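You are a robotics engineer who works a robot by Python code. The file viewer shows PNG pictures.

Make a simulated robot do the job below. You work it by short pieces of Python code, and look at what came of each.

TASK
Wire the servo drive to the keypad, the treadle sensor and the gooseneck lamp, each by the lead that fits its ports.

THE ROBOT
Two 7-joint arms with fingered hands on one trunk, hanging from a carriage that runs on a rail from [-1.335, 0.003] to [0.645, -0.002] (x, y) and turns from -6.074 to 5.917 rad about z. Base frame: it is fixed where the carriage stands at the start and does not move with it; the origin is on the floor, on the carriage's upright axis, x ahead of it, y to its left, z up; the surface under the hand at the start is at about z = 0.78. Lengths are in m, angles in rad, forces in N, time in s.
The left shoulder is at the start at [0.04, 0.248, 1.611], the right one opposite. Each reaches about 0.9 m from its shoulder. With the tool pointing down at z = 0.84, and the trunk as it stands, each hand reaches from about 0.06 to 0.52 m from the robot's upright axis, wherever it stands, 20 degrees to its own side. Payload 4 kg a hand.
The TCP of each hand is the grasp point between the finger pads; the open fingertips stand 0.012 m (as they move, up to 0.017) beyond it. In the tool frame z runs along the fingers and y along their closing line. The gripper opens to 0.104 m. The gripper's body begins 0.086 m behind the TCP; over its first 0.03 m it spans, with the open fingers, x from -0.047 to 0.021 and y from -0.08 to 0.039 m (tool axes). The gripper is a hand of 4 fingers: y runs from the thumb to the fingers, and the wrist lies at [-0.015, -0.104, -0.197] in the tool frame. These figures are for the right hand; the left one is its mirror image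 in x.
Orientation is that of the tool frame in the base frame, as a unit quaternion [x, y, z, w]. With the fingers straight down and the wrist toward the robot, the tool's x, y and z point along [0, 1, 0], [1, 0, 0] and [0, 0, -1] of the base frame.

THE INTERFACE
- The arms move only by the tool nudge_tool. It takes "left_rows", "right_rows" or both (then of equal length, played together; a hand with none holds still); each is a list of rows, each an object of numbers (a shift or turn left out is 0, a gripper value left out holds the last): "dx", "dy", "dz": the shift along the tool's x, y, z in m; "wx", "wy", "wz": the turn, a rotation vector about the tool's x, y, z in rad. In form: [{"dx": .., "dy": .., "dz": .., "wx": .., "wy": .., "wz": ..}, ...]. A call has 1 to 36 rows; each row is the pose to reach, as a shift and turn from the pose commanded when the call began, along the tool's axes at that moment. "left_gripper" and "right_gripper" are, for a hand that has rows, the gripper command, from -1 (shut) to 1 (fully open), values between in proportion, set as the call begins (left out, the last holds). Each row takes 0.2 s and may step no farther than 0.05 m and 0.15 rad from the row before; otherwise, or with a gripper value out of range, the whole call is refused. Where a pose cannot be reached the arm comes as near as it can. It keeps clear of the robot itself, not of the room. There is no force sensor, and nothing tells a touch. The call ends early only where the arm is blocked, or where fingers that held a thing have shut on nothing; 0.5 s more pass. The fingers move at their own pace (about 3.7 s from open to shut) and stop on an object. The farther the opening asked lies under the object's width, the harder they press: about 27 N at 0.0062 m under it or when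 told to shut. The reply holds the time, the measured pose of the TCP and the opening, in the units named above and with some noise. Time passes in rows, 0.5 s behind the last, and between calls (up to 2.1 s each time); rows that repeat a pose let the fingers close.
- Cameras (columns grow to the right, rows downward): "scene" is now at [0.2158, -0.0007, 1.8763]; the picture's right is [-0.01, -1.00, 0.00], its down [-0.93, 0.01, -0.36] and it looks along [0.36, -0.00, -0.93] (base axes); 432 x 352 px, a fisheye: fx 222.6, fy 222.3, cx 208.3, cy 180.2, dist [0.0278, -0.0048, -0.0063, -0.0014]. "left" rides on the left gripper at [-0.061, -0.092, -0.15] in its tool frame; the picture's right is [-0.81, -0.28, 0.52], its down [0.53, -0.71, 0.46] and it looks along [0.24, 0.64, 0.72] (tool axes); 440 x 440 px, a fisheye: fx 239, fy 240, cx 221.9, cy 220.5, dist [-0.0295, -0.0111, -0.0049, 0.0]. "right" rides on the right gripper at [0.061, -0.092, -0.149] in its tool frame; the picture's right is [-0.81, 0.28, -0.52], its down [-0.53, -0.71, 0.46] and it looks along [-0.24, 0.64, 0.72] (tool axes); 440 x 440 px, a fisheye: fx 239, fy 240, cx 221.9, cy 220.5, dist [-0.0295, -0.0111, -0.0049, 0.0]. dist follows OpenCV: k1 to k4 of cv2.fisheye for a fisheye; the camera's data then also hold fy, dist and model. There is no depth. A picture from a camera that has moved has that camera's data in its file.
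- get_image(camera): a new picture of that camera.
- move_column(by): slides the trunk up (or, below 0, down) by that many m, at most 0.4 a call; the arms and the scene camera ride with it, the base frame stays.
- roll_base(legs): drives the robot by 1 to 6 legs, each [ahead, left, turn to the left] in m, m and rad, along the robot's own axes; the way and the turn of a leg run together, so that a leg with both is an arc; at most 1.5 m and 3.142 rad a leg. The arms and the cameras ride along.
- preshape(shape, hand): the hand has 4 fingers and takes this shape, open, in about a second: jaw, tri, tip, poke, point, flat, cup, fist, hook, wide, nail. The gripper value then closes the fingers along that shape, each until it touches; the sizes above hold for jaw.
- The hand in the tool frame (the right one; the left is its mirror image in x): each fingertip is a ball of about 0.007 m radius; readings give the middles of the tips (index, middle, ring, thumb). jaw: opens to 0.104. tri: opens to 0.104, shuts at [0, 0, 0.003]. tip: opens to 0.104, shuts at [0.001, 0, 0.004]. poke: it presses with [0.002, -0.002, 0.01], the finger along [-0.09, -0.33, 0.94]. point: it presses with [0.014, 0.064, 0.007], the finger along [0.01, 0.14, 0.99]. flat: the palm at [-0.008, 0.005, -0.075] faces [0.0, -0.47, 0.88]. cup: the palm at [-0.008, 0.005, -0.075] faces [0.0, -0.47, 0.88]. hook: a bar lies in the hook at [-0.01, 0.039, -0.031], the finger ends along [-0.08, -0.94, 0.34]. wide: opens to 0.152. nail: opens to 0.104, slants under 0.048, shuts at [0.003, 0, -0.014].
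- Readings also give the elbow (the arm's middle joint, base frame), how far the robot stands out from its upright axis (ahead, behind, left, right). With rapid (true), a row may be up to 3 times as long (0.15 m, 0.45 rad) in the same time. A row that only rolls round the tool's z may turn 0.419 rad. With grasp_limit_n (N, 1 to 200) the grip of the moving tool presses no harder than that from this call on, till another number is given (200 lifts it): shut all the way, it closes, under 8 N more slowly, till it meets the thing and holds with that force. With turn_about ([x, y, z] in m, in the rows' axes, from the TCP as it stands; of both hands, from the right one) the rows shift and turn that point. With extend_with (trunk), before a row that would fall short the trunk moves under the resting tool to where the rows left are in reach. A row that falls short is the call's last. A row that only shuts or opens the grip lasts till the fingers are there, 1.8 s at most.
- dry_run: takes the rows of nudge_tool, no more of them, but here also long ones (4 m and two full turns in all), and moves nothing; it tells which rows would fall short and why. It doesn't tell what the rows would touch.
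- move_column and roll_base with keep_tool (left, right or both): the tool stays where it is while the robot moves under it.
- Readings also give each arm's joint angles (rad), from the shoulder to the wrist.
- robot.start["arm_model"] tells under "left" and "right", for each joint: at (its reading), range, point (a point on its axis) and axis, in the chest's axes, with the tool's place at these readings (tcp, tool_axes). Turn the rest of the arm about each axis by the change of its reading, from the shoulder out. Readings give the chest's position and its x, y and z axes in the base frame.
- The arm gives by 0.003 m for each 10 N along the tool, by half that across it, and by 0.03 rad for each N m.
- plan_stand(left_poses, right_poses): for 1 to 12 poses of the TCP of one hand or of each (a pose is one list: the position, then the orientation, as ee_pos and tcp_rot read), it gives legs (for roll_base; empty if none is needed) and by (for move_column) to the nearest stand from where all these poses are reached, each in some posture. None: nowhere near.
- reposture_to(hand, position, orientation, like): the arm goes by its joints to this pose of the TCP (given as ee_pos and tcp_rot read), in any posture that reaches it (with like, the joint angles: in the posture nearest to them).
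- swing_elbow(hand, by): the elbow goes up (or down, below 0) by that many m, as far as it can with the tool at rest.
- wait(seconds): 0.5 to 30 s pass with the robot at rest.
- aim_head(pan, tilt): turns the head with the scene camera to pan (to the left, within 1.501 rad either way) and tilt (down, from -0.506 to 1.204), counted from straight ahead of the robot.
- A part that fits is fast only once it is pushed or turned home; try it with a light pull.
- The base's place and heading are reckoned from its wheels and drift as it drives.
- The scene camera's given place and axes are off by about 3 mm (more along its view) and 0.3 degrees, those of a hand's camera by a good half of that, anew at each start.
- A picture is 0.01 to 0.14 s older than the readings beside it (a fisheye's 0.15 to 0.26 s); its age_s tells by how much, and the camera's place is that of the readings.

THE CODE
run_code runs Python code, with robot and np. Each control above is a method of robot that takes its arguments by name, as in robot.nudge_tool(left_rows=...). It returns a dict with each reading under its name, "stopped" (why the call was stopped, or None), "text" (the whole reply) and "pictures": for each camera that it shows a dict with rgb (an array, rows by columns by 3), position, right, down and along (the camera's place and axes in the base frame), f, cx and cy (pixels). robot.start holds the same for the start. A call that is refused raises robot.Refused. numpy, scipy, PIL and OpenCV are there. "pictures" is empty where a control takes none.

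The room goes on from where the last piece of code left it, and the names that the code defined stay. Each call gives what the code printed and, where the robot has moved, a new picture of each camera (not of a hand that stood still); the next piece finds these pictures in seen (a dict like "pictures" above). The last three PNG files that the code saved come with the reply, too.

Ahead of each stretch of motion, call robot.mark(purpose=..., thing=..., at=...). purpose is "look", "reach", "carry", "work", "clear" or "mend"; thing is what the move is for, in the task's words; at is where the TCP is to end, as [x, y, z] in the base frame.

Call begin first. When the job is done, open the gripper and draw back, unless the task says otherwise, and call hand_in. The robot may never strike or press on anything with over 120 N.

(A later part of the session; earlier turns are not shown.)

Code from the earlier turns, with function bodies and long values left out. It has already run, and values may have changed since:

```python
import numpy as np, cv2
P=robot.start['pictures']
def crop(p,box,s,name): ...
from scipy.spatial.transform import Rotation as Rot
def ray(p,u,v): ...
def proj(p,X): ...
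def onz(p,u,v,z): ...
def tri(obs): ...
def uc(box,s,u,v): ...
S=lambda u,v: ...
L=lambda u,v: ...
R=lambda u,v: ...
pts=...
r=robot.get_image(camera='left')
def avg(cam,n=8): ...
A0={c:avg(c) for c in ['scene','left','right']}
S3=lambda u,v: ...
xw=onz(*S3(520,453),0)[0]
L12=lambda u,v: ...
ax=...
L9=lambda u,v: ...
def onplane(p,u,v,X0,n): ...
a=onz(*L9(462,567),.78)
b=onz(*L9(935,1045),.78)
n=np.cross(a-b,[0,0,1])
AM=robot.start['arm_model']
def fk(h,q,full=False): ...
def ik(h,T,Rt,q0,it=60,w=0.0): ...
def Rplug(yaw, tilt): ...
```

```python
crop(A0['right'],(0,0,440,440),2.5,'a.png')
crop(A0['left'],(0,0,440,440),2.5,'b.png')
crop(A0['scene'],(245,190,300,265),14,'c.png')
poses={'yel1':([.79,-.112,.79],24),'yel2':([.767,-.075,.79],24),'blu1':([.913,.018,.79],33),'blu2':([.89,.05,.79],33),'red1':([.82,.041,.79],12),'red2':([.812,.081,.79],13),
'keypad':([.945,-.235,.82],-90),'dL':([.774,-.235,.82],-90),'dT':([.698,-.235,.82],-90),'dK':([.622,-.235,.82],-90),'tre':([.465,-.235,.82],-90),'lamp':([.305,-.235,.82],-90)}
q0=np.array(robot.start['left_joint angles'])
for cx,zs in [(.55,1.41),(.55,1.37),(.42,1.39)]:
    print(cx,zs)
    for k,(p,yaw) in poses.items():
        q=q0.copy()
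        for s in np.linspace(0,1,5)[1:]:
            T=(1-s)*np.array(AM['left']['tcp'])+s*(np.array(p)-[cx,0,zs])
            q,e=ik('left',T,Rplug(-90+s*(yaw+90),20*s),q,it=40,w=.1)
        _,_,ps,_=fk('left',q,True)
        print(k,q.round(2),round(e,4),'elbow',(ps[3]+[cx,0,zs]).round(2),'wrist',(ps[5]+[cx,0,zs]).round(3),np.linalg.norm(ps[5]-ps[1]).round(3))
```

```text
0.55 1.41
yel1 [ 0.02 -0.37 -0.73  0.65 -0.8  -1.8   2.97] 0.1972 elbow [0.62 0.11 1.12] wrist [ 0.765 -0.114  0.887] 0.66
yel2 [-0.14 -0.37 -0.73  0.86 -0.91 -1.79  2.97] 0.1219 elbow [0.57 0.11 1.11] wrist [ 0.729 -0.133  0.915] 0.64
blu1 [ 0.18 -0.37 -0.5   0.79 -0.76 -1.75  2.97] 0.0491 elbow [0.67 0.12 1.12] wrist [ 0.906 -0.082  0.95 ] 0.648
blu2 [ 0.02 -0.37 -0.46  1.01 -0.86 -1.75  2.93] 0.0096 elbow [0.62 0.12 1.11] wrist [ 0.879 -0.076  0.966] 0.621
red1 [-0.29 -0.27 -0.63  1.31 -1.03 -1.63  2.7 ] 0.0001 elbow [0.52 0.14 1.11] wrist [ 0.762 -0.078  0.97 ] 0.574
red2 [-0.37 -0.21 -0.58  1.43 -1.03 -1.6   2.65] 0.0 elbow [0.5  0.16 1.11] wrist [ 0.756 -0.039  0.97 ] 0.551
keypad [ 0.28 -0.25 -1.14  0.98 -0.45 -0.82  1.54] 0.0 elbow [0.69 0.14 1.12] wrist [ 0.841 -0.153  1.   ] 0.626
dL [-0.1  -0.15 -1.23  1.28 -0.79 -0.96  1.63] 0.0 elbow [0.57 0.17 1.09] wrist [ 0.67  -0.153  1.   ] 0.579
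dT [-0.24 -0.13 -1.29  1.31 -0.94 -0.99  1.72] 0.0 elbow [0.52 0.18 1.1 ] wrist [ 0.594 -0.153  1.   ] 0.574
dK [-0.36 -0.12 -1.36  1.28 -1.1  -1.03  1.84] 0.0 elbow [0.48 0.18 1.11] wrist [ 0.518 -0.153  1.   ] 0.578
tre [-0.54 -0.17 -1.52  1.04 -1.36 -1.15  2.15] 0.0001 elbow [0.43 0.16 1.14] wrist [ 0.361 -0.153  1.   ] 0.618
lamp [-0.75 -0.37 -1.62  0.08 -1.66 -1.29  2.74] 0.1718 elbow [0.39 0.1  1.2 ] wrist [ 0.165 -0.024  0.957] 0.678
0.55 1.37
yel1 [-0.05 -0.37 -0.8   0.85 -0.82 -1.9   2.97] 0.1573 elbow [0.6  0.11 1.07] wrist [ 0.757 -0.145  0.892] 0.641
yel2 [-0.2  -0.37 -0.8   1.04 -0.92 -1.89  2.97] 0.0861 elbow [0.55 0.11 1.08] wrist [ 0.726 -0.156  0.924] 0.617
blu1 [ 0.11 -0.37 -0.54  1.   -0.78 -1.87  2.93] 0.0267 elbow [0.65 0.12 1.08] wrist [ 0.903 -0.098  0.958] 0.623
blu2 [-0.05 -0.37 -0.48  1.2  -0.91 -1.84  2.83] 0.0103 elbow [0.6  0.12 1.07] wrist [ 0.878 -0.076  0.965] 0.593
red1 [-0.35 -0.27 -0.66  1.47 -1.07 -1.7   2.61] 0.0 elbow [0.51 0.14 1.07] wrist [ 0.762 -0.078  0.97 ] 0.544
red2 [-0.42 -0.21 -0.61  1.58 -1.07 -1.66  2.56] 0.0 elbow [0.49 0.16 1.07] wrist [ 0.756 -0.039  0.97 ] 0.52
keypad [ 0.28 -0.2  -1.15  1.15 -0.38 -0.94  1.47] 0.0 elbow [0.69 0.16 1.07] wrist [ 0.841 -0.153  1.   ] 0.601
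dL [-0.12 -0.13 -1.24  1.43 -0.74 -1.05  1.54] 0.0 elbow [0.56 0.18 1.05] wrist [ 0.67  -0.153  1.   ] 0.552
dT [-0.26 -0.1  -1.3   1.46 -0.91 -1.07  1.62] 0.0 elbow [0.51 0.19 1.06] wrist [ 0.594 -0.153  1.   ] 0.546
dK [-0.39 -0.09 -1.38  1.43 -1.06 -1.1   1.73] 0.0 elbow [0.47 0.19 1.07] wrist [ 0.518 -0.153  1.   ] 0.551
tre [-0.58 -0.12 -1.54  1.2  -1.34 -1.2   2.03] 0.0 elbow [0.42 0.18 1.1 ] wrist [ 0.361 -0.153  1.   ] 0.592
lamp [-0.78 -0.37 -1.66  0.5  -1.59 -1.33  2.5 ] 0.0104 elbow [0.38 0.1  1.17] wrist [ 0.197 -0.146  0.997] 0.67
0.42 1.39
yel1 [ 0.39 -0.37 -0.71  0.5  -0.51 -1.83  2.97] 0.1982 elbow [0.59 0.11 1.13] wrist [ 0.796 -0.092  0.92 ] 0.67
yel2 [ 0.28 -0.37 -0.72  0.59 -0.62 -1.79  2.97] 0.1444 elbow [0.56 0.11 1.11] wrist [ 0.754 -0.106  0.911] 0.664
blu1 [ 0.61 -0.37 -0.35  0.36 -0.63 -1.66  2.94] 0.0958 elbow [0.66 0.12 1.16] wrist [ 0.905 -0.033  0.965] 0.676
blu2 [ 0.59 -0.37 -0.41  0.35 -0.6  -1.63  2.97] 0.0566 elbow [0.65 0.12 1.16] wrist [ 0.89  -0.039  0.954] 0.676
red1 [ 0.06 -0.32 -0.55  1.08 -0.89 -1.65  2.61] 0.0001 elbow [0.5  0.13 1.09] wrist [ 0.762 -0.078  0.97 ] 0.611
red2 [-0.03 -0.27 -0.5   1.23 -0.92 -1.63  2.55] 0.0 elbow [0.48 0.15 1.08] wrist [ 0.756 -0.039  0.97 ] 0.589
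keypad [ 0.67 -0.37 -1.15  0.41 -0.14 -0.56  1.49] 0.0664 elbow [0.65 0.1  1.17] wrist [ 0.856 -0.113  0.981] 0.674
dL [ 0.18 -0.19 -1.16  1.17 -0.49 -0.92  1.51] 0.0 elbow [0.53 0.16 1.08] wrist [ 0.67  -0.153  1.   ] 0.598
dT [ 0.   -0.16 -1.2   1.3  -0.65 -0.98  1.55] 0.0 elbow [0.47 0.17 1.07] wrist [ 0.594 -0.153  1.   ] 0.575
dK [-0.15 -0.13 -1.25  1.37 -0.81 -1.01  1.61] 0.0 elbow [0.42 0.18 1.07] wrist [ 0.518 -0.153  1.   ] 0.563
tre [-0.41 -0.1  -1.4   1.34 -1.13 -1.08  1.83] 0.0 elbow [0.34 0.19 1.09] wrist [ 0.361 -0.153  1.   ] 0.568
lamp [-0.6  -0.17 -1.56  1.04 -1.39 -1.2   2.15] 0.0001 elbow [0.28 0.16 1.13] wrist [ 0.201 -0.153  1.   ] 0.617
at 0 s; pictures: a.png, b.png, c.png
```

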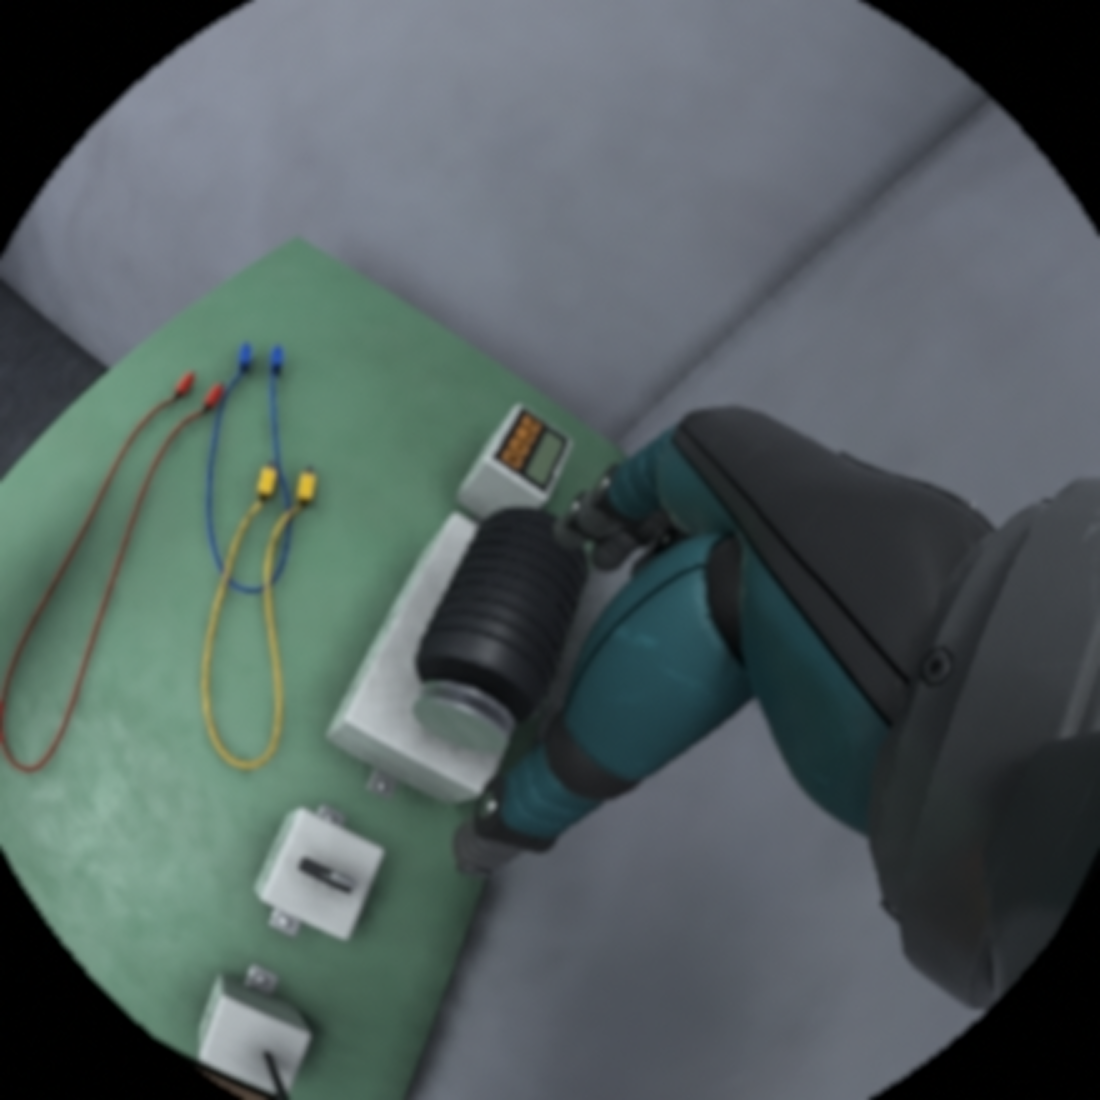

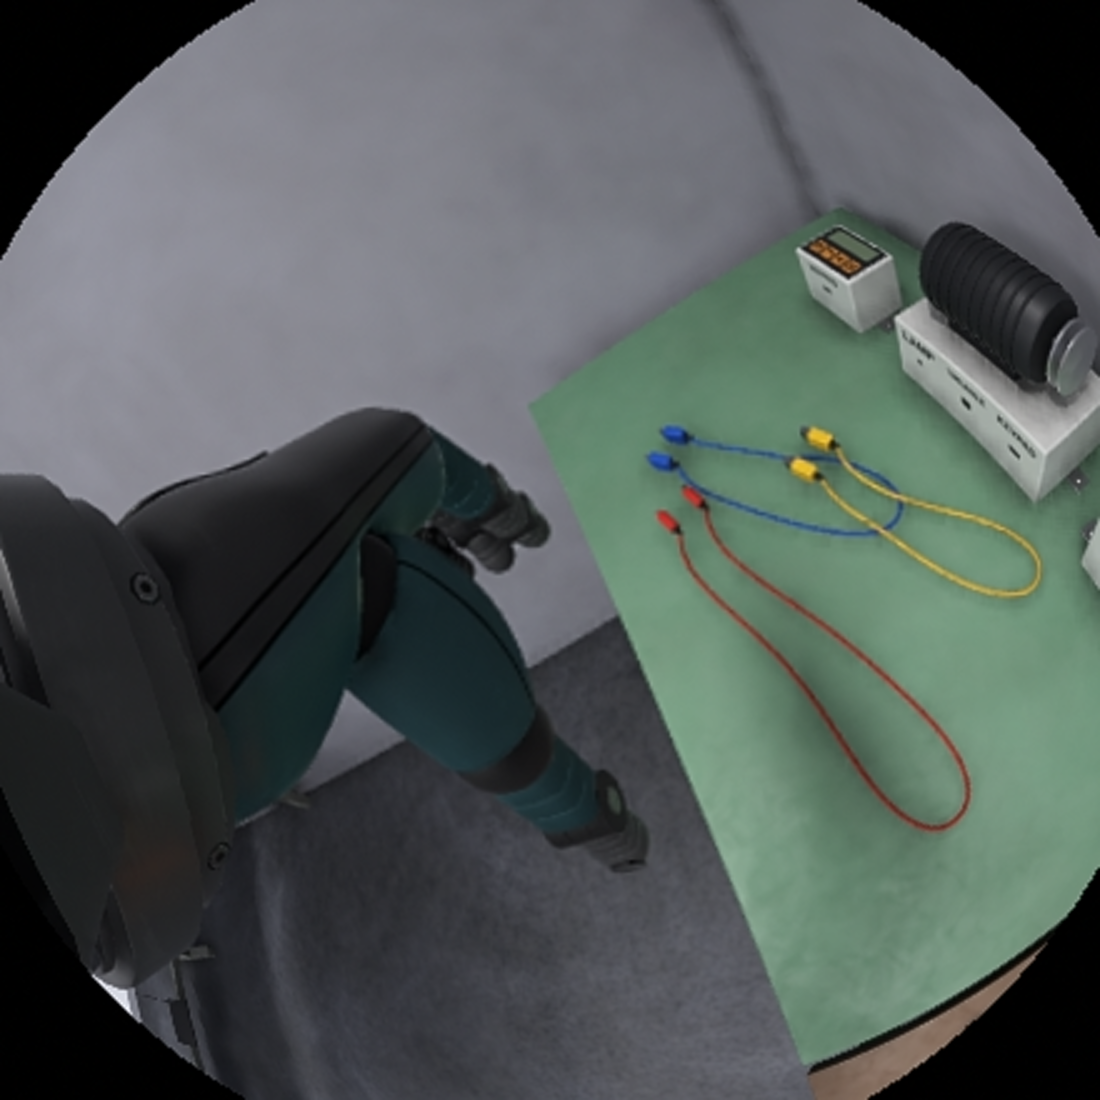

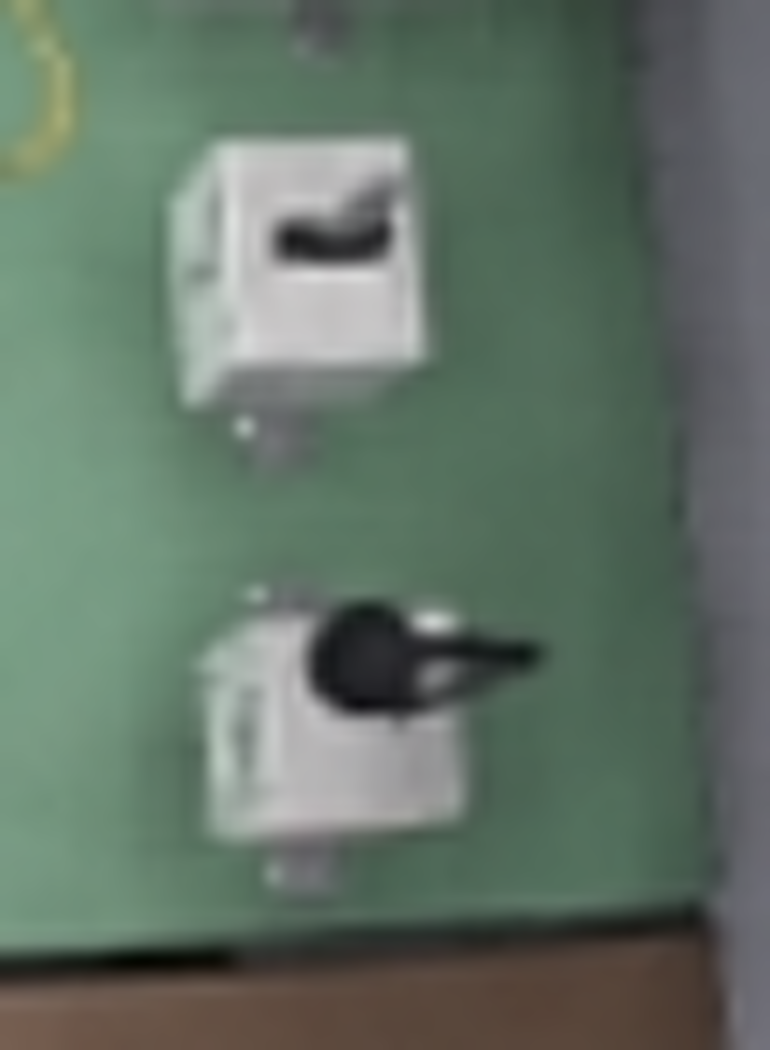

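```python
R25=lambda u,v:(A0['right'],*uc((0,0),2.5,u,v)); L25=lambda u,v:(A0['left'],*uc((0,0),2.5,u,v))
for ob in [R25(625,437),R25(800,268),R25(985,103),L25(808,200),L25(765,105),L25(710,3)]:
    o,d=ray(*ob); print('corner',o+d*(1.2535-o[0])/d[0])
print(onz(*L25(530,668),0),onz(*L25(615,618),0),onz(*R25(108,368),0),onz(*R25(2,278),0))
S14=lambda u,v:(A0['scene'],*uc((245,190),14,u,v))
for nm,uv,z in [('tre tl far',(222,145),.86),('tre tl near',(238,368),.86),('tre tr far',(407,140),.86),('tre tr near',(428,358),.86),('tre bl far',(172,205),.78),('tre bl near',(188,408),.78),('lamp tl far',(255,615),.86),('lamp tl near',(265,835),.86),('lamp tr near',(468,815),.86),('lamp bl near',(213,835),.78),('lamp bl far',(205,660),.78)]:
    print(nm,onz(*S14(*uv),z))
for uv in [(365,660),(540,655)]: print(onplane(*S14(*uv),[.305,0,0],[1,0,0]))
lo,hi=np.array(AM['left']['range']).T
def Rz(a): return Rot.from_euler('z',a,degrees=True).as_matrix()
def best(p,Rt,cx,hd,zs,q0):
    T=Rz(hd).T@(np.array(p)-[cx,0,zs]);Rr=Rz(hd).T@Rt
    return ik('left',T,Rr,q0,it=50,w=.15)
for hd,cx,zs in [(-90,.3,1.5),(-90,.42,1.5),(-60,.35,1.45),(-45,.45,1.45),(-30,.5,1.45),(-20,.55,1.42)]:
    print(hd,cx,zs)
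    qs,e=best([.62,-.2,.85],Rplug(-90,20),cx,hd,zs,[0,.2,-.6,1.4,-.5,-1.,1.6])
    for k,(p,yaw) in poses.items():
        if k in('yel2','blu2','red1','dL','dT'):continue
        q=qs.copy()
        for s in [.33,.66,1]:
            q,e=best((1-s)*np.array([.62,-.2,.85])+s*np.array(p),Rplug(-90+s*(yaw+90),20),cx,hd,zs,q)
        _,_,ps,_=fk('left',q,True)
        print('  ',k,q.round(2),round(e,4),'marg',np.minimum(q-lo,hi-q).min().round(2),'elbow',(Rz(hd)@ps[3]+[cx,0,zs]).round(2),np.linalg.norm(ps[5]-ps[1]).round(3))
```

```text
corner [ 1.2535 -0.4487  0.7375]
corner [ 1.2535 -0.4477  1.1521]
corner [ 1.2535 -0.4512  1.5584]
corner [ 1.2535 -0.4416  0.7531]
corner [ 1.2535 -0.4346  0.9572]
corner [ 1.2535 -0.4351  1.1623]
[1.2518 0.6726 0.    ] [1.249  0.3901 0.    ] [1.2632 0.7697 0.    ] [1.2697 1.5143 0.    ]
tre tl far [ 0.5045 -0.2555  0.86  ]
tre tl near [ 0.4258 -0.2547  0.86  ]
tre tr far [ 0.5045 -0.3225  0.86  ]
tre tr near [ 0.4267 -0.3223  0.86  ]
tre bl far [ 0.5047 -0.2546  0.78  ]
tre bl near [ 0.4282 -0.2549  0.78  ]
lamp tl far [ 0.3415 -0.2545  0.86  ]
lamp tl near [ 0.268  -0.2534  0.86  ]
lamp tr near [ 0.2702 -0.3235  0.86  ]
lamp bl near [ 0.2732 -0.2544  0.78  ]
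lamp bl far [ 0.336  -0.2551  0.78  ]
[ 0.305  -0.2395  1.0415]
[ 0.305  -0.2956  1.026 ]
-90 0.3 1.5
   yel1 [ 0.31 -0.23  1.49  1.13 -1.11 -1.31  2.75] 0.0001 marg 0.17 elbow [ 0.5  -0.14  1.19] 0.604
   blu1 [ 0.18  0.14  1.64  0.85 -0.97 -1.27  2.65] 0.0001 marg 0.35 elbow [ 0.62 -0.09  1.19] 0.641
   red2 [ 0.01 -0.32  1.59  1.34 -0.86 -1.03  2.37] 0.0001 marg 0.08 elbow [ 0.47 -0.04  1.18] 0.569
   keypad [-0.32  0.14  0.71  1.22 -0.15 -0.43  1.24] 0.0 marg 0.54 elbow [0.61 0.04 1.19] 0.59
   dK [-0.61  0.04 -0.12  1.61 -0.92 -0.97  2.34] 0.0001 marg 0.44 elbow [0.56 0.12 1.22] 0.513
   tre [-0.47 -0.01 -0.51  1.46 -1.02 -1.29  2.58] 0.0001 marg 0.39 elbow [0.53 0.08 1.2 ] 0.546
   lamp [-0.24 -0.27 -0.75  1.03 -1.03 -1.48  2.81] 0.0001 marg 0.14 elbow [0.44 0.01 1.2 ] 0.619
-90 0.42 1.5
   yel1 [ 0.05 -0.37  1.08  1.33 -0.89 -1.46  2.96] 0.0743 marg 0.03 elbow [ 0.58 -0.07  1.19] 0.571
   blu1 [ 0.24 -0.24  1.72  1.25 -1.01 -1.23  2.6 ] 0.0001 marg 0.17 elbow [ 0.62 -0.11  1.19] 0.584
   red2 [-0.5  -0.37  0.84  1.51 -0.58 -1.25  2.84] 0.0671 marg 0.03 elbow [0.57 0.09 1.22] 0.535
   keypad [-0.48 -0.03  0.51  1.48 -0.52 -0.54  1.66] 0.0 marg 0.37 elbow [0.67 0.09 1.2 ] 0.541
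   dK [-0.52  0.02 -0.43  1.51 -1.   -1.23  2.53] 0.0001 marg 0.42 elbow [0.66 0.1  1.2 ] 0.534
   tre [-0.31 -0.19 -0.7   1.17 -1.04 -1.45  2.74] 0.0001 marg 0.21 elbow [0.59 0.03 1.19] 0.598
   lamp [-0.   -0.37 -0.92  0.6  -0.82 -1.6   2.97] 0.1221 marg 0.03 elbow [ 0.53 -0.06  1.21] 0.664
-60 0.35 1.45
   yel1 [ 0.19 -0.37  0.59  1.11 -1.   -1.62  2.93] 0.0013 marg 0.03 elbow [ 0.54 -0.03  1.15] 0.608
   blu1 [ 0.34 -0.21  1.07  1.09 -1.11 -1.45  2.68] 0.0001 marg 0.19 elbow [ 0.61 -0.04  1.15] 0.61
   red2 [-0.28 -0.32  0.57  1.55 -0.82 -1.42  2.58] 0.0001 marg 0.08 elbow [0.48 0.1  1.14] 0.525
   keypad [-0.06  0.28 -0.06  1.32 -0.32 -0.73  1.51] 0.0 marg 0.68 elbow [0.67 0.12 1.14] 0.571
   dK [-0.33  0.12 -0.62  1.6  -0.87 -1.15  2.1 ] 0.0 marg 0.52 elbow [0.56 0.17 1.13] 0.516
   tre [-0.32 -0.07 -0.89  1.39 -1.05 -1.34  2.33] 0.0001 marg 0.34 elbow [0.5  0.14 1.14] 0.558
   lamp [-0.23 -0.37 -1.12  0.87 -1.09 -1.48  2.64] 0.0199 marg 0.03 elbow [0.43 0.06 1.16] 0.639
-45 0.45 1.45
   yel1 [ 0.09 -0.37  0.14  0.99 -0.94 -1.69  2.97] 0.0669 marg 0.03 elbow [0.61 0.03 1.15] 0.624
   blu1 [ 0.12 -0.34  0.51  1.16 -0.97 -1.6   2.85] 0.0001 marg 0.06 elbow [0.63 0.03 1.14] 0.6
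   red2 [-0.41 -0.28  0.11  1.56 -0.86 -1.51  2.76] 0.0001 marg 0.12 elbow [0.52 0.15 1.15] 0.525
   keypad [ 0.05  0.19 -0.48  1.32 -0.47 -0.84  1.67] 0.0 marg 0.6 elbow [0.72 0.15 1.13] 0.572
   dK [-0.24 -0.02 -0.94  1.39 -0.98 -1.2   2.15] 0.0 marg 0.38 elbow [0.59 0.17 1.13] 0.558
   tre [-0.28 -0.26 -1.15  1.05 -1.14 -1.34  2.41] 0.0001 marg 0.14 elbow [0.52 0.12 1.15] 0.615
   lamp [-0.3  -0.37 -1.33  0.33 -1.18 -1.43  2.79] 0.2703 marg 0.03 elbow [0.49 0.1  1.17] 0.677
-30 0.5 1.45
   yel1 [ 0.11 -0.37 -0.13  0.77 -0.91 -1.7   2.97] 0.1211 marg 0.03 elbow [0.65 0.06 1.15] 0.65
   blu1 [ 0.11 -0.36  0.14  1.02 -0.91 -1.65  2.97] 0.0001 marg 0.03 elbow [0.66 0.07 1.15] 0.62
   red2 [-0.4  -0.24 -0.16  1.47 -0.93 -1.54  2.79] 0.0001 marg 0.16 elbow [0.54 0.17 1.15] 0.543
   keypad [ 0.18  0.06 -0.77  1.17 -0.51 -0.85  1.7 ] 0.0 marg 0.46 elbow [0.73 0.15 1.13] 0.597
   dK [-0.23 -0.12 -1.12  1.24 -1.04 -1.16  2.12] 0.0001 marg 0.28 elbow [0.57 0.17 1.14] 0.586
   tre [-0.34 -0.36 -1.31  0.84 -1.23 -1.28  2.43] 0.0001 marg 0.04 elbow [0.51 0.12 1.17] 0.642
   lamp [-0.44 -0.37 -1.4   0.06 -1.42 -1.36  2.97] 0.3339 marg 0.03 elbow [0.48 0.13 1.18] 0.678
-20 0.55 1.42
   yel1 [-0.03 -0.37 -0.41  0.86 -0.89 -1.8   2.97] 0.1455 marg 0.03 elbow [0.65 0.09 1.12] 0.64
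   blu1 [-0.   -0.37 -0.15  1.12 -0.89 -1.76  2.97] 0.0072 marg 0.03 elbow [0.66 0.09 1.12] 0.605
   red2 [-0.48 -0.23 -0.37  1.55 -0.99 -1.6   2.77] 0.0001 marg 0.17 elbow [0.53 0.18 1.13] 0.526
   keypad [ 0.17 -0.02 -0.94  1.24 -0.52 -0.93  1.65] 0.0 marg 0.38 elbow [0.73 0.17 1.1 ] 0.586
   dK [-0.31 -0.15 -1.25  1.26 -1.1  -1.17  2.05] 0.0001 marg 0.25 elbow [0.56 0.18 1.12] 0.583
   tre [-0.46 -0.36 -1.42  0.84 -1.32 -1.28  2.37] 0.0001 marg 0.04 elbow [0.5  0.13 1.16] 0.642
   lamp [-0.64 -0.37 -1.5   0.11 -1.52 -1.39  2.78] 0.2988 marg 0.03 elbow [0.46 0.14 1.19] 0.678
at 0 s; pictures: none, as the robot has not moved
```

```python
import time
from scipy.optimize import minimize
def maxmarg(p,Rt,cx,hd,zs,q0,h='left'):
    T=Rz(hd).T@(np.array(p)-[cx,0,zs]);Rr=Rz(hd).T@Rt
    q,e=ik(h,T,Rr,q0,it=40)
    def ce(x):
        a,b=fk(h,x[:7]);return np.r_[T-a,0.3*Rot.from_matrix(Rr@b.T).as_rotvec()]
    def cj(x):
        p_,Rm,ps,axs=fk(h,x[:7],True);return np.c_[-np.r_[np.cross(axs,p_-ps).T,0.3*axs.T],np.zeros(6)]
    G=np.r_[np.c_[np.eye(7),-np.ones(7)],np.c_[-np.eye(7),-np.ones(7)]]
    r=minimize(lambda x:-x[7],np.r_[q,0],jac=lambda x:np.r_[np.zeros(7),-1],method='SLSQP',constraints=[{'type':'eq','fun':ce,'jac':cj},{'type':'ineq','fun':lambda x:G@x+np.r_[-lo,hi],'jac':lambda x:G}],options={'maxiter':40})
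    return r.x[:7],r.x[7],np.linalg.norm(ce(r.x))
t0=time.time()
for hd,cx,zs in [(-105,.28,1.48),(-90,.25,1.48),(-90,.25,1.44),(-75,.27,1.45),(-60,.3,1.42),(0,.55,1.38)]:
  for flip in (0,1):
    print(hd,cx,zs,'flip',flip)
    for k,(p,yaw) in poses.items():
        if k in('yel2','blu2','red1','dL','dT','tre'):continue
        q0=np.array([0,0,(1. if hd<-50 else -.7) if yaw>0 else -.5,1.2,-.9,-1.3,2.4])
        if flip:q0[4]+=np.pi;q0[5]*=-1;q0[6]-=np.pi
        q,m,e=maxmarg(p,Rplug(yaw,25),cx,hd,zs,q0)
        print('  ',k,q.round(2),round(m,2),round(e,4))
print(time.time()-t0)
pl=[list(p)+list(Rot.from_matrix(Rplug(y,25)).as_quat()) for p,y in poses.values()]
print(robot.plan_stand(left_poses=pl)['text'])
```

```text
-105 0.28 1.48 flip 0
   yel1 [ 0.11 -0.18  1.51  1.24 -0.87 -1.4   2.78] 0.22 0.0
   blu1 [ 0.14  0.26  2.15  0.84 -1.17 -1.12  2.59] 0.42 0.0
   red2 [-0.57 -0.23  1.06  1.33 -0.31 -1.22  2.84] 0.17 0.0
   keypad [-0.6   0.15  0.84  1.21  0.07 -0.28  1.38] 0.55 0.0
   dK [-0.83  0.15 -0.07  1.72 -0.88 -1.01  2.68] 0.32 0.0
   lamp [-0.45 -0.26 -0.51  1.28 -1.19 -1.45  2.87] 0.14 0.0
-105 0.28 1.48 flip 1
   yel1 [-0.12 -0.12  1.16  1.24  2.58  1.54 -0.19] 0.28 0.0
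   blu1 [ 0.04  0.21  1.95  0.85  2.17  1.21 -0.51] 0.62 0.0
   red2 [-0.47 -0.28  1.21  1.33  2.74  1.19 -0.4 ] 0.12 0.0
   keypad [-0.88  0.61  0.19  1.21  2.59  0.44 -0.3 ] 0.27 0.0
   dK [-0.75  0.49 -0.38  1.72  2.46  1.24 -0.2 ] 0.4 0.0
   lamp [-0.28 -0.06 -0.83  1.29  2.3   1.66 -0.15] 0.35 0.0
-90 0.25 1.48 flip 0
   yel1 [ 0.58 -0.12  1.92  1.1  -1.57 -1.08  2.73] 0.28 0.0
   blu1 [ 0.4   0.32  2.11  0.73 -1.57 -1.06  2.68] 0.32 0.0
   red2 [-0.39 -0.13  0.98  1.32 -0.49 -1.27  2.73] 0.27 0.0
   keypad [-0.4   0.35  0.58  1.13  0.   -0.34  1.42] 0.75 0.0
   dK [-0.66  0.28 -0.19  1.68 -0.8  -0.99  2.51] 0.49 0.0
   lamp [-0.39 -0.16 -0.68  1.28 -1.15 -1.42  2.77] 0.24 0.0
-90 0.25 1.48 flip 1
   yel1 [ 0.01 -0.03  0.92  1.1   2.49  1.56 -0.17] 0.37 0.0
   blu1 [ 0.14  0.26  1.53  0.73  2.2   1.28 -0.38] 0.66 0.0
   red2 [-0.36 -0.15  1.04  1.32  2.61  1.26 -0.44] 0.25 0.0
   keypad [-0.45  1.   -0.46  1.13  2.75  0.51 -0.15] 0.11 0.0
   dK [-0.65  0.33 -0.23  1.68  2.36  1.02 -0.59] 0.5 0.0
   lamp [-0.22 -0.   -0.98  1.28  2.31  1.61 -0.25] 0.4 0.0
-90 0.25 1.44 flip 0
   yel1 [ 0.12 -0.18  1.14  1.3  -0.88 -1.56  2.78] 0.23 0.0
   blu1 [ 0.48  0.23  2.07  1.   -1.49 -1.1   2.51] 0.5 0.0
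   red2 [-0.51 -0.14  0.9   1.51 -0.39 -1.4   2.74] 0.27 0.0
   keypad [-0.46  0.29  0.67  1.32  0.1  -0.46  1.27] 0.69 0.0
   dK [-0.7   0.45 -0.28  1.84 -0.69 -1.14  2.55] 0.45 0.0
   lamp [-0.42 -0.09 -0.77  1.45 -1.09 -1.53  2.7 ] 0.31 0.0
-90 0.25 1.44 flip 1
   yel1 [-0.05 -0.07  0.89  1.3   2.52  1.68 -0.24] 0.33 0.0
   blu1 [ 0.1   0.16  1.46  1.    2.3   1.42 -0.49] 0.56 0.0
   red2 [-0.43 -0.2   1.02  1.51  2.66  1.36 -0.5 ] 0.2 0.0
   keypad [-0.47  1.23 -0.65  1.32  2.84  0.61  0.04] 0.02 0.0
   dK [-0.71  0.39 -0.23  1.84  2.43  1.11 -0.63] 0.44 0.0
   lamp [-0.33 -0.02 -0.88  1.45  2.18  1.62 -0.39] 0.38 0.0
-75 0.27 1.45 flip 0
   yel1 [ 0.25 -0.26  0.98  1.14 -1.07 -1.51  2.86] 0.15 0.0
   blu1 [ 0.58  0.05  1.8   0.95 -1.57 -1.14  2.64] 0.36 0.0
   red2 [-0.37 -0.12  0.7   1.49 -0.57 -1.43  2.72] 0.28 0.0
   keypad [-0.26  0.75 -0.18  1.26 -0.16 -0.56  2.11] 0.89 0.0
   dK [-0.48  0.34 -0.41  1.73 -0.75 -1.08  2.33] 0.67 0.0
   lamp [-0.24 -0.1  -1.04  1.27 -0.98 -1.55  2.7 ] 0.3 0.0
-75 0.27 1.45 flip 1
   yel1 [ 0.08 -0.08  0.59  1.15  2.45  1.69 -0.14] 0.32 0.0
   blu1 [ 0.17  0.11  1.04  0.96  2.34  1.5  -0.35] 0.51 0.0
   red2 [-0.37 -0.11  0.69  1.49  2.57  1.43 -0.42] 0.29 0.0
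   keypad [-0.14  0.95 -0.55  1.26  2.97  0.6  -0.67] -0.11 0.0
   dK [-0.54  0.16 -0.25  1.73  2.3   0.95 -0.96] 0.56 0.0
   lamp [-0.12 -0.04 -1.2   1.27  2.34  1.65 -0.37] 0.36 0.0
-60 0.3 1.42 flip 0
   yel1 [ 0.23 -0.32  0.57  1.12 -1.04 -1.66  2.92] 0.08 0.0
   blu1 [ 0.36 -0.12  0.99  1.05 -1.11 -1.5   2.72] 0.28 0.0
   red2 [-0.33 -0.1   0.4   1.58 -0.67 -1.56  2.7 ] 0.3 0.0
   keypad [ 0.06  0.68 -0.47  1.32 -0.11 -0.7   1.92] 1.08 0.0
   dK [-0.24  0.37 -0.73  1.73 -0.69 -1.2   2.23] 0.77 0.0
   lamp [ 0.   -0.12 -1.49  1.22 -0.68 -1.7   2.72] 0.28 0.0
-60 0.3 1.42 flip 1
   yel1 [ 0.16 -0.17  0.3   1.12  2.38  1.78 -0.12] 0.23 0.0
   blu1 [ 0.24 -0.02  0.71  1.05  2.3   1.62 -0.33] 0.38 0.0
   red2 [-0.34 -0.06  0.35  1.58  2.52  1.58 -0.41] 0.34 0.0
   keypad [-0.    0.13  0.26  1.32  2.98  0.62 -2.07] -0.12 0.0
   dK [-0.4   0.15 -0.48  1.73  2.31  1.03 -1.12] 0.55 0.0
   lamp [ 0.03 -0.12 -1.53  1.23  2.51  1.72 -0.4 ] 0.28 0.0
0 0.55 1.38 flip 0
   yel1 [ 0.01 -0.67 -0.7   0.57 -0.95 -1.78  3.27] -0.27 0.0
   blu1 [ 0.11 -0.43 -0.54  0.92 -0.84 -1.82  3.03] -0.03 0.0
   red2 [-0.36 -0.12 -0.71  1.53 -1.01 -1.7   2.72] 0.28 0.0
   keypad [ 0.57 -0.1  -1.57  1.14 -0.14 -0.9   1.89] 0.3 0.0
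   dK [-0.18 -0.03 -1.57  1.43 -0.91 -1.15  1.94] 0.37 0.0
   lamp [-0.79 -0.37 -1.57  0.47 -1.74 -1.26  2.62] 0.03 0.0
0 0.55 1.38 flip 1
   yel1 [ 0.25 -0.55 -1.33  0.57  3.01  1.89  0.32] -0.15 0.0
   blu1 [ 0.22 -0.3  -0.81  0.92  2.65  1.91  0.01] 0.1 0.0
   red2 [-0.35 -0.1  -0.73  1.53  2.16  1.71 -0.41] 0.3 0.0
   keypad [ 0.17 -0.22 -1.    1.14  2.68  0.79 -1.74] 0.18 0.0
   dK [-0.18 -0.03 -1.57  1.43  2.23  1.15 -1.2 ] 0.37 0.0
   lamp [-0.79 -0.37 -1.57  0.47  1.4   1.26 -0.52] 0.03 0.0
0.42388296127319336
legs: [[0.2273, -0.0005, 0.0], [0.0, 0.0, -1.047]]
by: -0.4
at 0 s; pictures: scene
```

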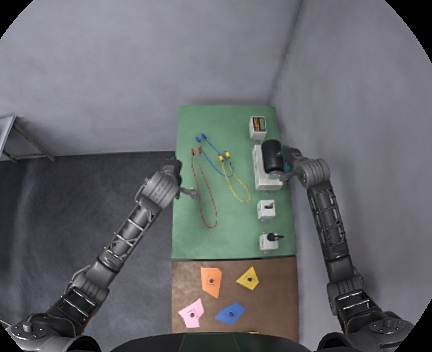

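```python
res=[]
for hd in (-90,-80,-70):
  for cx in (.12,.16,.2,.24):
    for zs in (1.36,1.40,1.44,1.48):
      ms=[];q2=[];q4=[]
      for k,(p,yaw) in poses.items():
        if k in('yel2','blu2','red1','dL','dT','tre'):continue
        q0=np.array([0,0,1. if yaw>0 else -.5,1.2,-.9,-1.3,2.4])
        q,m,e=maxmarg(p,Rplug(yaw,25),cx,hd,zs,q0)
        ms.append(m if e<1e-3 else -1);q2.append(q[1]);q4.append(q[3])
      res.append((min(ms),hd,cx,zs,np.round(ms,2),np.round(q2,2),round(min(q4),2)))
res.sort(key=lambda x:-x[0])
for r in res[:14]:print(r)
for q in ([-.5,.12,-.1,2.2,0.,-1.05,0.],[-.45,.1,0,2.1,0.,-1.2,0.],[-.35,.12,0,1.9,0.,-1.3,0.]):
    T,Rt,ps,_=fk('right',q,True);print(T,ps[3],ps[5],Rt[:,2],Rt[:,1])
```

```text
(np.float64(0.41406892335107187), -80, 0.12, 1.36, array([0.42, 0.41, 0.49, 0.91, 0.5 , 0.55]), array([0.02, 0.52, 0.09, 1.18, 0.94, 0.15]), np.float64(0.59))
(np.float64(0.3870339498839443), -90, 0.12, 1.36, array([0.46, 0.49, 0.5 , 0.88, 0.39, 0.5 ]), array([ 0.06,  0.62,  0.1 ,  0.48, -0.01,  0.16]), np.float64(0.65))
(np.float64(0.3525179622431824), -80, 0.16, 1.4, array([0.35, 0.38, 0.46, 0.87, 0.56, 0.52]), array([-0.05,  0.42,  0.06,  1.03,  0.73,  0.11]), np.float64(0.66))
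(np.float64(0.35122831032335255), -90, 0.16, 1.36, array([0.36, 0.61, 0.43, 0.79, 0.35, 0.47]), array([-0.04,  0.42,  0.03,  0.39, -0.05,  0.07]), np.float64(0.95))
(np.float64(0.34147239465656226), -90, 0.16, 1.4, array([0.4 , 0.46, 0.43, 0.82, 0.34, 0.47]), array([-0.  ,  0.51,  0.03,  0.42,  0.78,  0.07]), np.float64(0.71))
(np.float64(0.3395183309714357), -80, 0.16, 1.36, array([0.34, 0.54, 0.44, 0.91, 0.48, 0.49]), array([-0.06,  0.33,  0.04,  0.51,  0.73,  0.09]), np.float64(0.92))
(np.float64(0.3225064201336232), -90, 0.2, 1.44, array([0.32, 0.39, 0.36, 0.78, 0.43, 0.37]), array([-0.08,  0.43, -0.05,  0.38,  0.55, -0.03]), np.float64(0.72))
(np.float64(0.3223385437234921), -70, 0.16, 1.36, array([0.32, 0.44, 0.44, 1.13, 0.55, 0.51]), array([-0.08,  0.24,  0.03,  0.95,  0.53,  0.1 ]), np.float64(0.8))
(np.float64(0.321702236396287), -90, 0.2, 1.4, array([0.32, 0.56, 0.36, 0.74, 0.38, 0.43]), array([-0.08,  0.34, -0.05,  0.34,  0.7 ,  0.03]), np.float64(0.97))
(np.float64(0.2929325265163008), -80, 0.2, 1.4, array([0.29, 0.48, 0.4 , 0.74, 0.57, 0.46]), array([-0.11,  0.24, -0.01,  1.03,  0.65,  0.05]), np.float64(0.94))
(np.float64(0.2824354473954744), -90, 0.2, 1.36, array([0.28, 0.67, 0.36, 0.71, 0.32, 0.41]), array([-0.12,  0.26, -0.04,  0.31,  0.84,  0.01]), np.float64(1.16))
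(np.float64(0.2758960733779379), -80, 0.2, 1.44, array([0.28, 0.31, 0.38, 0.87, 0.6 , 0.42]), array([-0.13,  0.34, -0.02,  0.87,  0.52,  0.01]), np.float64(0.66))
(np.float64(0.2687170065584176), -80, 0.2, 1.36, array([0.27, 0.56, 0.39, 0.83, 0.45, 0.43]), array([-0.13,  0.16, -0.01,  0.43,  0.52,  0.03]), np.float64(1.13))
(np.float64(0.2575421630061728), -70, 0.2, 1.36, array([0.26, 0.49, 0.39, 1.05, 0.51, 0.45]), array([-0.14,  0.09, -0.01,  1.01,  0.48,  0.05]), np.float64(1.04))
[ 0.3628 -0.2136 -0.4848] [-0.0877 -0.2841 -0.2977] [ 0.2611 -0.2323 -0.2865] [ 0.0024 -0.057  -0.9984] [ 0.9895  0.1446 -0.0058]
[ 0.3437 -0.2671 -0.522 ] [-0.0727 -0.2807 -0.3041] [ 0.2798 -0.2656 -0.3076] [-0.1924 -0.0967 -0.9765] [ 0.9804  0.0251 -0.1956]
[ 0.3293 -0.2863 -0.5743] [-0.0415 -0.2871 -0.3131] [ 0.309  -0.277  -0.3518] [-0.383  -0.1197 -0.916 ] [ 0.9228 -0.0055 -0.3852]
at 0 s; pictures: none, as the robot has not moved
```

```python
from scipy.spatial.transform import Slerp
from scipy.interpolate import PchipInterpolator
CMD={h:(np.array(robot.start[h+'_ee_pos'],float),Rot.from_quat(robot.start[h+'_tcp_rot']).as_matrix()) for h in('left','right')}
def torows(p0,R0,ps,Rs):
    rows=[]
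    for p,Rm in zip(ps,Rs):
        d=R0.T@(p-p0);w=Rot.from_matrix(R0.T@Rm).as_rotvec()
        rows.append(dict(zip(['dx','dy','dz','wx','wy','wz'],map(float,np.r_[d,w]))))
    return rows
def path(p0,R0,wps,v=0.035,w=0.12,ease=True):
    P_=[p0]+[np.array(a,float) for a,b in wps];R_=[R0]+[b for a,b in wps]
    t=[0]
    for i in range(len(wps)):
        t.append(t[-1]+max(np.linalg.norm(P_[i+1]-P_[i])/v,Rot.from_matrix(R_[i].T@R_[i+1]).magnitude()/w,1e-3))
    n=max(1,int(np.ceil(t[-1]+(1 if ease and t[-1]>2 else 0)-1e-6)))
    wt=np.ones(n)
    if ease and n>3: wt[0]=wt[-1]=.5
    s=np.minimum(np.cumsum(wt)/wt.sum()*t[-1],t[-1])
    return PchipInterpolator(t,np.array(P_))(s),Slerp(t,Rot.from_matrix(R_))(s).as_matrix()
Rr=Rz(25)@Rplug(-90,0)
Tr=np.array([.29,-.17,-.45])
for q0 in ([-.5,.15,0,2.2,0,-1.,0],[-.5,.25,0.1,2.2,0,-1.,0]):
    q,e=ik('right',Tr,Rr,q0);_,_,ps,_=fk('right',q,True);print(q,e,ps[3],np.hypot(*ps[3][:2]),ps[5],np.hypot(*ps[5][:2]))
rr=torows(*CMD['right'],*path(*CMD['right'],[(Tr+[0,0,1.611],Rr)]))
lr=torows(*CMD['left'],*path(*CMD['left'],[([.53,-.06,1.13],Rplug(-90,20))]))
r=robot.dry_run(left_rows=lr,right_rows=rr);print(r['text'],r.keys())
```

```text
[-0.6892  0.2624 -0.1521  2.4086  0.1994 -1.0451 -0.1604] 1.9868536587631142e-06 [-0.1365 -0.3279 -0.2621] 0.3552171217226611 [ 0.2016 -0.2278 -0.2528] 0.30420787004007593
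[-0.6862  0.2812 -0.1584  2.4086  0.1978 -1.0415 -0.1401] 9.87625762610571e-06 [-0.1348 -0.3336 -0.2615] 0.359848279642176 [ 0.2016 -0.2278 -0.2528] 0.30420326155955957
Traceback (most recent call last):
  File "code9", line 27, in <module>
    r=robot.dry_run(left_rows=lr,right_rows=rr);print(r['text'],r.keys())
Refused: give rows for one hand, or as many for the one as for the other
at 0 s; pictures: none, as the robot has not moved
```

```python
box=np.array([[x,y,z] for x in(-.047,.024) for y in(-.068,.074) for z in(-.1,.011)]+[[.061,-.092,-.149]])
for q in ([-.62,.15,.15,2.3,0.,-1.15,0.],[-.6,.15,.25,2.3,0.,-1.2,0.],[-.6,.15,-.15,2.3,0.,-1.2,0.],[-.55,.15,.15,2.3,0.1,-1.35,0.1]):
    T,Rt,ps,_=fk('right',q,True);B=box@Rt.T+T
    print(T,'elbow',ps[3],'wrist',ps[5],np.hypot(*ps[5][:2]),'z',Rt[:,2],'rad',np.hypot(B[:,0],B[:,1]).max(),B[:,2].min(),B[:,1].max())
print(robot.dry_run(left_rows=lr)['text'])
```

```text
[ 0.3143 -0.3427 -0.4708] elbow [-0.1212 -0.3013 -0.2782] wrist [ 0.2312 -0.3115 -0.2654] 0.3879643741132086 z [-0.1079 -0.2023 -0.9734] rad 0.5516510173189701 -0.49370671333118155 -0.2476726395140462
[ 0.3105 -0.3913 -0.4585] elbow [-0.1159 -0.3043 -0.2807] wrist [ 0.2339 -0.3419 -0.2543] 0.4142688405013959 z [-0.1416 -0.2417 -0.96  ] rad 0.5866357626037645 -0.4831650536572701 -0.2826370654632091
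[ 0.2971 -0.1972 -0.4849] elbow [-0.1164 -0.2922 -0.2825] wrist [ 0.2286 -0.2189 -0.2731] 0.31651249026176026 z [-0.1491 -0.0695 -0.9864] rad 0.4514211978560023 -0.5085351283557801 -0.1454533040636219
[ 0.307  -0.3181 -0.4674] elbow [-0.1014 -0.3013 -0.2888] wrist [ 0.2493 -0.3115 -0.2514] 0.39900982362035153 z [-0.2286 -0.0373 -0.9728] rad 0.5422278841216633 -0.4961493419874089 -0.23972921230738242
every row is in reach
left fingertips at the last pose, as now bent (base frame): [[0.588, -0.066, 1.13], [0.589, -0.05, 1.123], [0.59, -0.033, 1.121], [0.471, -0.06, 1.129]]
at 0 s; pictures: scene
```

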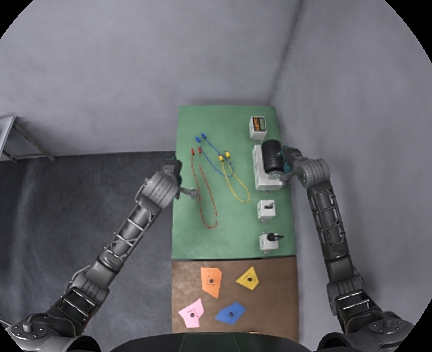

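```python
qR=[-.66,.16,-.24,2.35,0.,-1.3,0.]
T,Rt,ps,_=fk('right',qR,True);B=box@Rt.T+T
print(T,'elbow',ps[3],'rad',np.hypot(B[:,0],B[:,1]).max(),B[:,2].min(),B[:,1].max())
qa=np.array(robot.start['right_joint angles'])
for s in np.linspace(0,1,5):
    a,b,ps,_=fk('right',qa+s*(np.array(qR)-qa),True);print(a+[0,0,1.611],ps[3])
assert np.hypot(B[:,0],B[:,1]).max()<.42
Tw=T+np.array(robot.start['chest position'])
robot.mark(purpose='reach',thing='treadle sensor lead (tuck the idle arm to turn toward the devices)',at=Tw.tolist())
r=robot.reposture_to(hand='right',position=Tw.tolist(),orientation=Rot.from_matrix(Rt).as_quat().tolist(),like=qR)
print(r['text'])
```

```text
[ 0.2451 -0.1603 -0.4843] elbow [-0.1335 -0.2927 -0.2723] rad 0.3959531452485522 -0.5158062099723757 -0.11130132012542321
[ 0.5387 -0.2771  1.1533] [ 0.0921 -0.3706 -0.2975]
[ 0.4616 -0.2344  1.1226] [ 0.0361 -0.3517 -0.309 ]
[ 0.3847 -0.2002  1.1093] [-0.0219 -0.3323 -0.3087]
[ 0.3116 -0.1753  1.1116] [-0.0793 -0.3127 -0.2964]
[ 0.2451 -0.1603  1.1267] [-0.1335 -0.2927 -0.2723]
t: 2.1
left_ee_pos: [0.4937, 0.0992, 1.1571]
left_tcp_rot: [0.707, 0.707, 0.0, 0.0]
left_opening: 0.1034
left_shape: jaw
left_fingertips: [[-0.0059, 0.0586, 0.0027], [0.0115, 0.0594, 0.0035], [0.0283, 0.0595, -0.0001], [-0.0003, -0.0593, 0.0024]]
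left_joint angles: [0.145, 0.291, -0.607, 1.862, -0.07, -1.295, 0.682]
left_elbow: [0.1099, 0.3271, 1.3001]
right_ee_pos: [0.2458, -0.1617, 1.1271]
right_tcp_rot: [0.592, 0.794, -0.102, -0.089]
right_opening: 0.1037
right_shape: jaw
right_fingertips: [[0.0065, 0.0587, 0.0025], [-0.0113, 0.0585, 0.004], [-0.0284, 0.0588, 0.0002], [0.0001, -0.0592, 0.0019]]
right_joint angles: [-0.658, 0.173, -0.246, 2.353, -0.002, -1.3, 0.012]
right_elbow: [-0.1319, -0.2961, 1.3391]
trunk travel left (down, up): [-0.733, 0.03]
robot x, y, heading: [-0.0003, 0.0001, -0.0]
stands out: [0.57, 0.207, 0.397, 0.359]
chest position: [0.0006, -0.0002, 1.6107]
chest axes: [[1.0, 0.0, 0.0], [0.0, 1.0, 0.0], [0.0, 0.0, 1.0]]
head pan, tilt: [-0.012, 1.201]
at 2 s; pictures: scene, right
```

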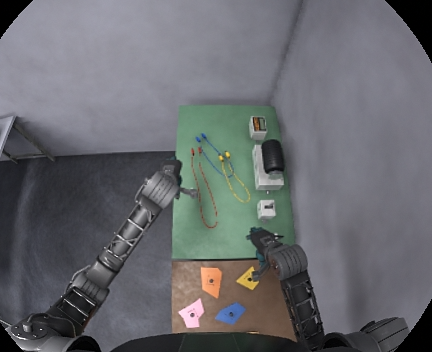

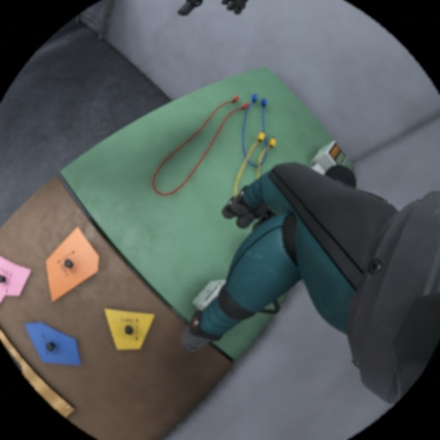

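```python
A1={c:avg(c,6) for c in ['scene','right']}
crop(A1['right'],(170,230,320,370),7,'a.png')
print(A1['right']['position'])
R7=lambda u,v:(A1['right'],*uc((170,230),7,u,v))
for z in (.95,1.0,1.04,1.08,1.12):
    h=onz(*S14(365,660),z);n=onz(*S14(535,655),z)
    print(z,h,(proj(A1['right'],h)-[170,230]+.5)*7,proj(A0['right'],h),n,(proj(A1['right'],n)-[170,230]+.5)*7,proj(A0['right'],n))
crop(A0['right'],(60,380,160,440),10,'b.png')
```

```text
[ 0.1836 -0.1181  1.2974]
0.95 [ 0.3148 -0.2656  0.95  ] [527.9051 432.7656] [ 92.7877 425.3218] [ 0.3131 -0.3203  0.95  ] [665.495  579.6345] [127.7817 439.7248]
1.0 [ 0.3094 -0.2513  1.    ] [587.7424 405.9532] [ 83.6322 434.5088] [ 0.3078 -0.303   1.    ] [732.7341 564.566 ] [121.7872 450.4497]
1.04 [ 0.3052 -0.2399  1.04  ] [649.2726 377.7258] [ 74.9049 442.8028] [ 0.3036 -0.2892  1.04  ] [800.9857 548.3817] [116.0425 460.4602]
1.08 [ 0.3009 -0.2285  1.08  ] [728.3272 340.4672] [ 65.0203 451.3991] [ 0.2994 -0.2754  1.08  ] [887.3494 526.5925] [109.4545 471.4841]
1.12 [ 0.2966 -0.217   1.12  ] [832.8815 289.4374] [ 54.8397 458.5882] [ 0.2952 -0.2616  1.12  ] [999.2988 496.1052] [102.4483 482.2659]
at 2 s; pictures: a.png, b.png
```

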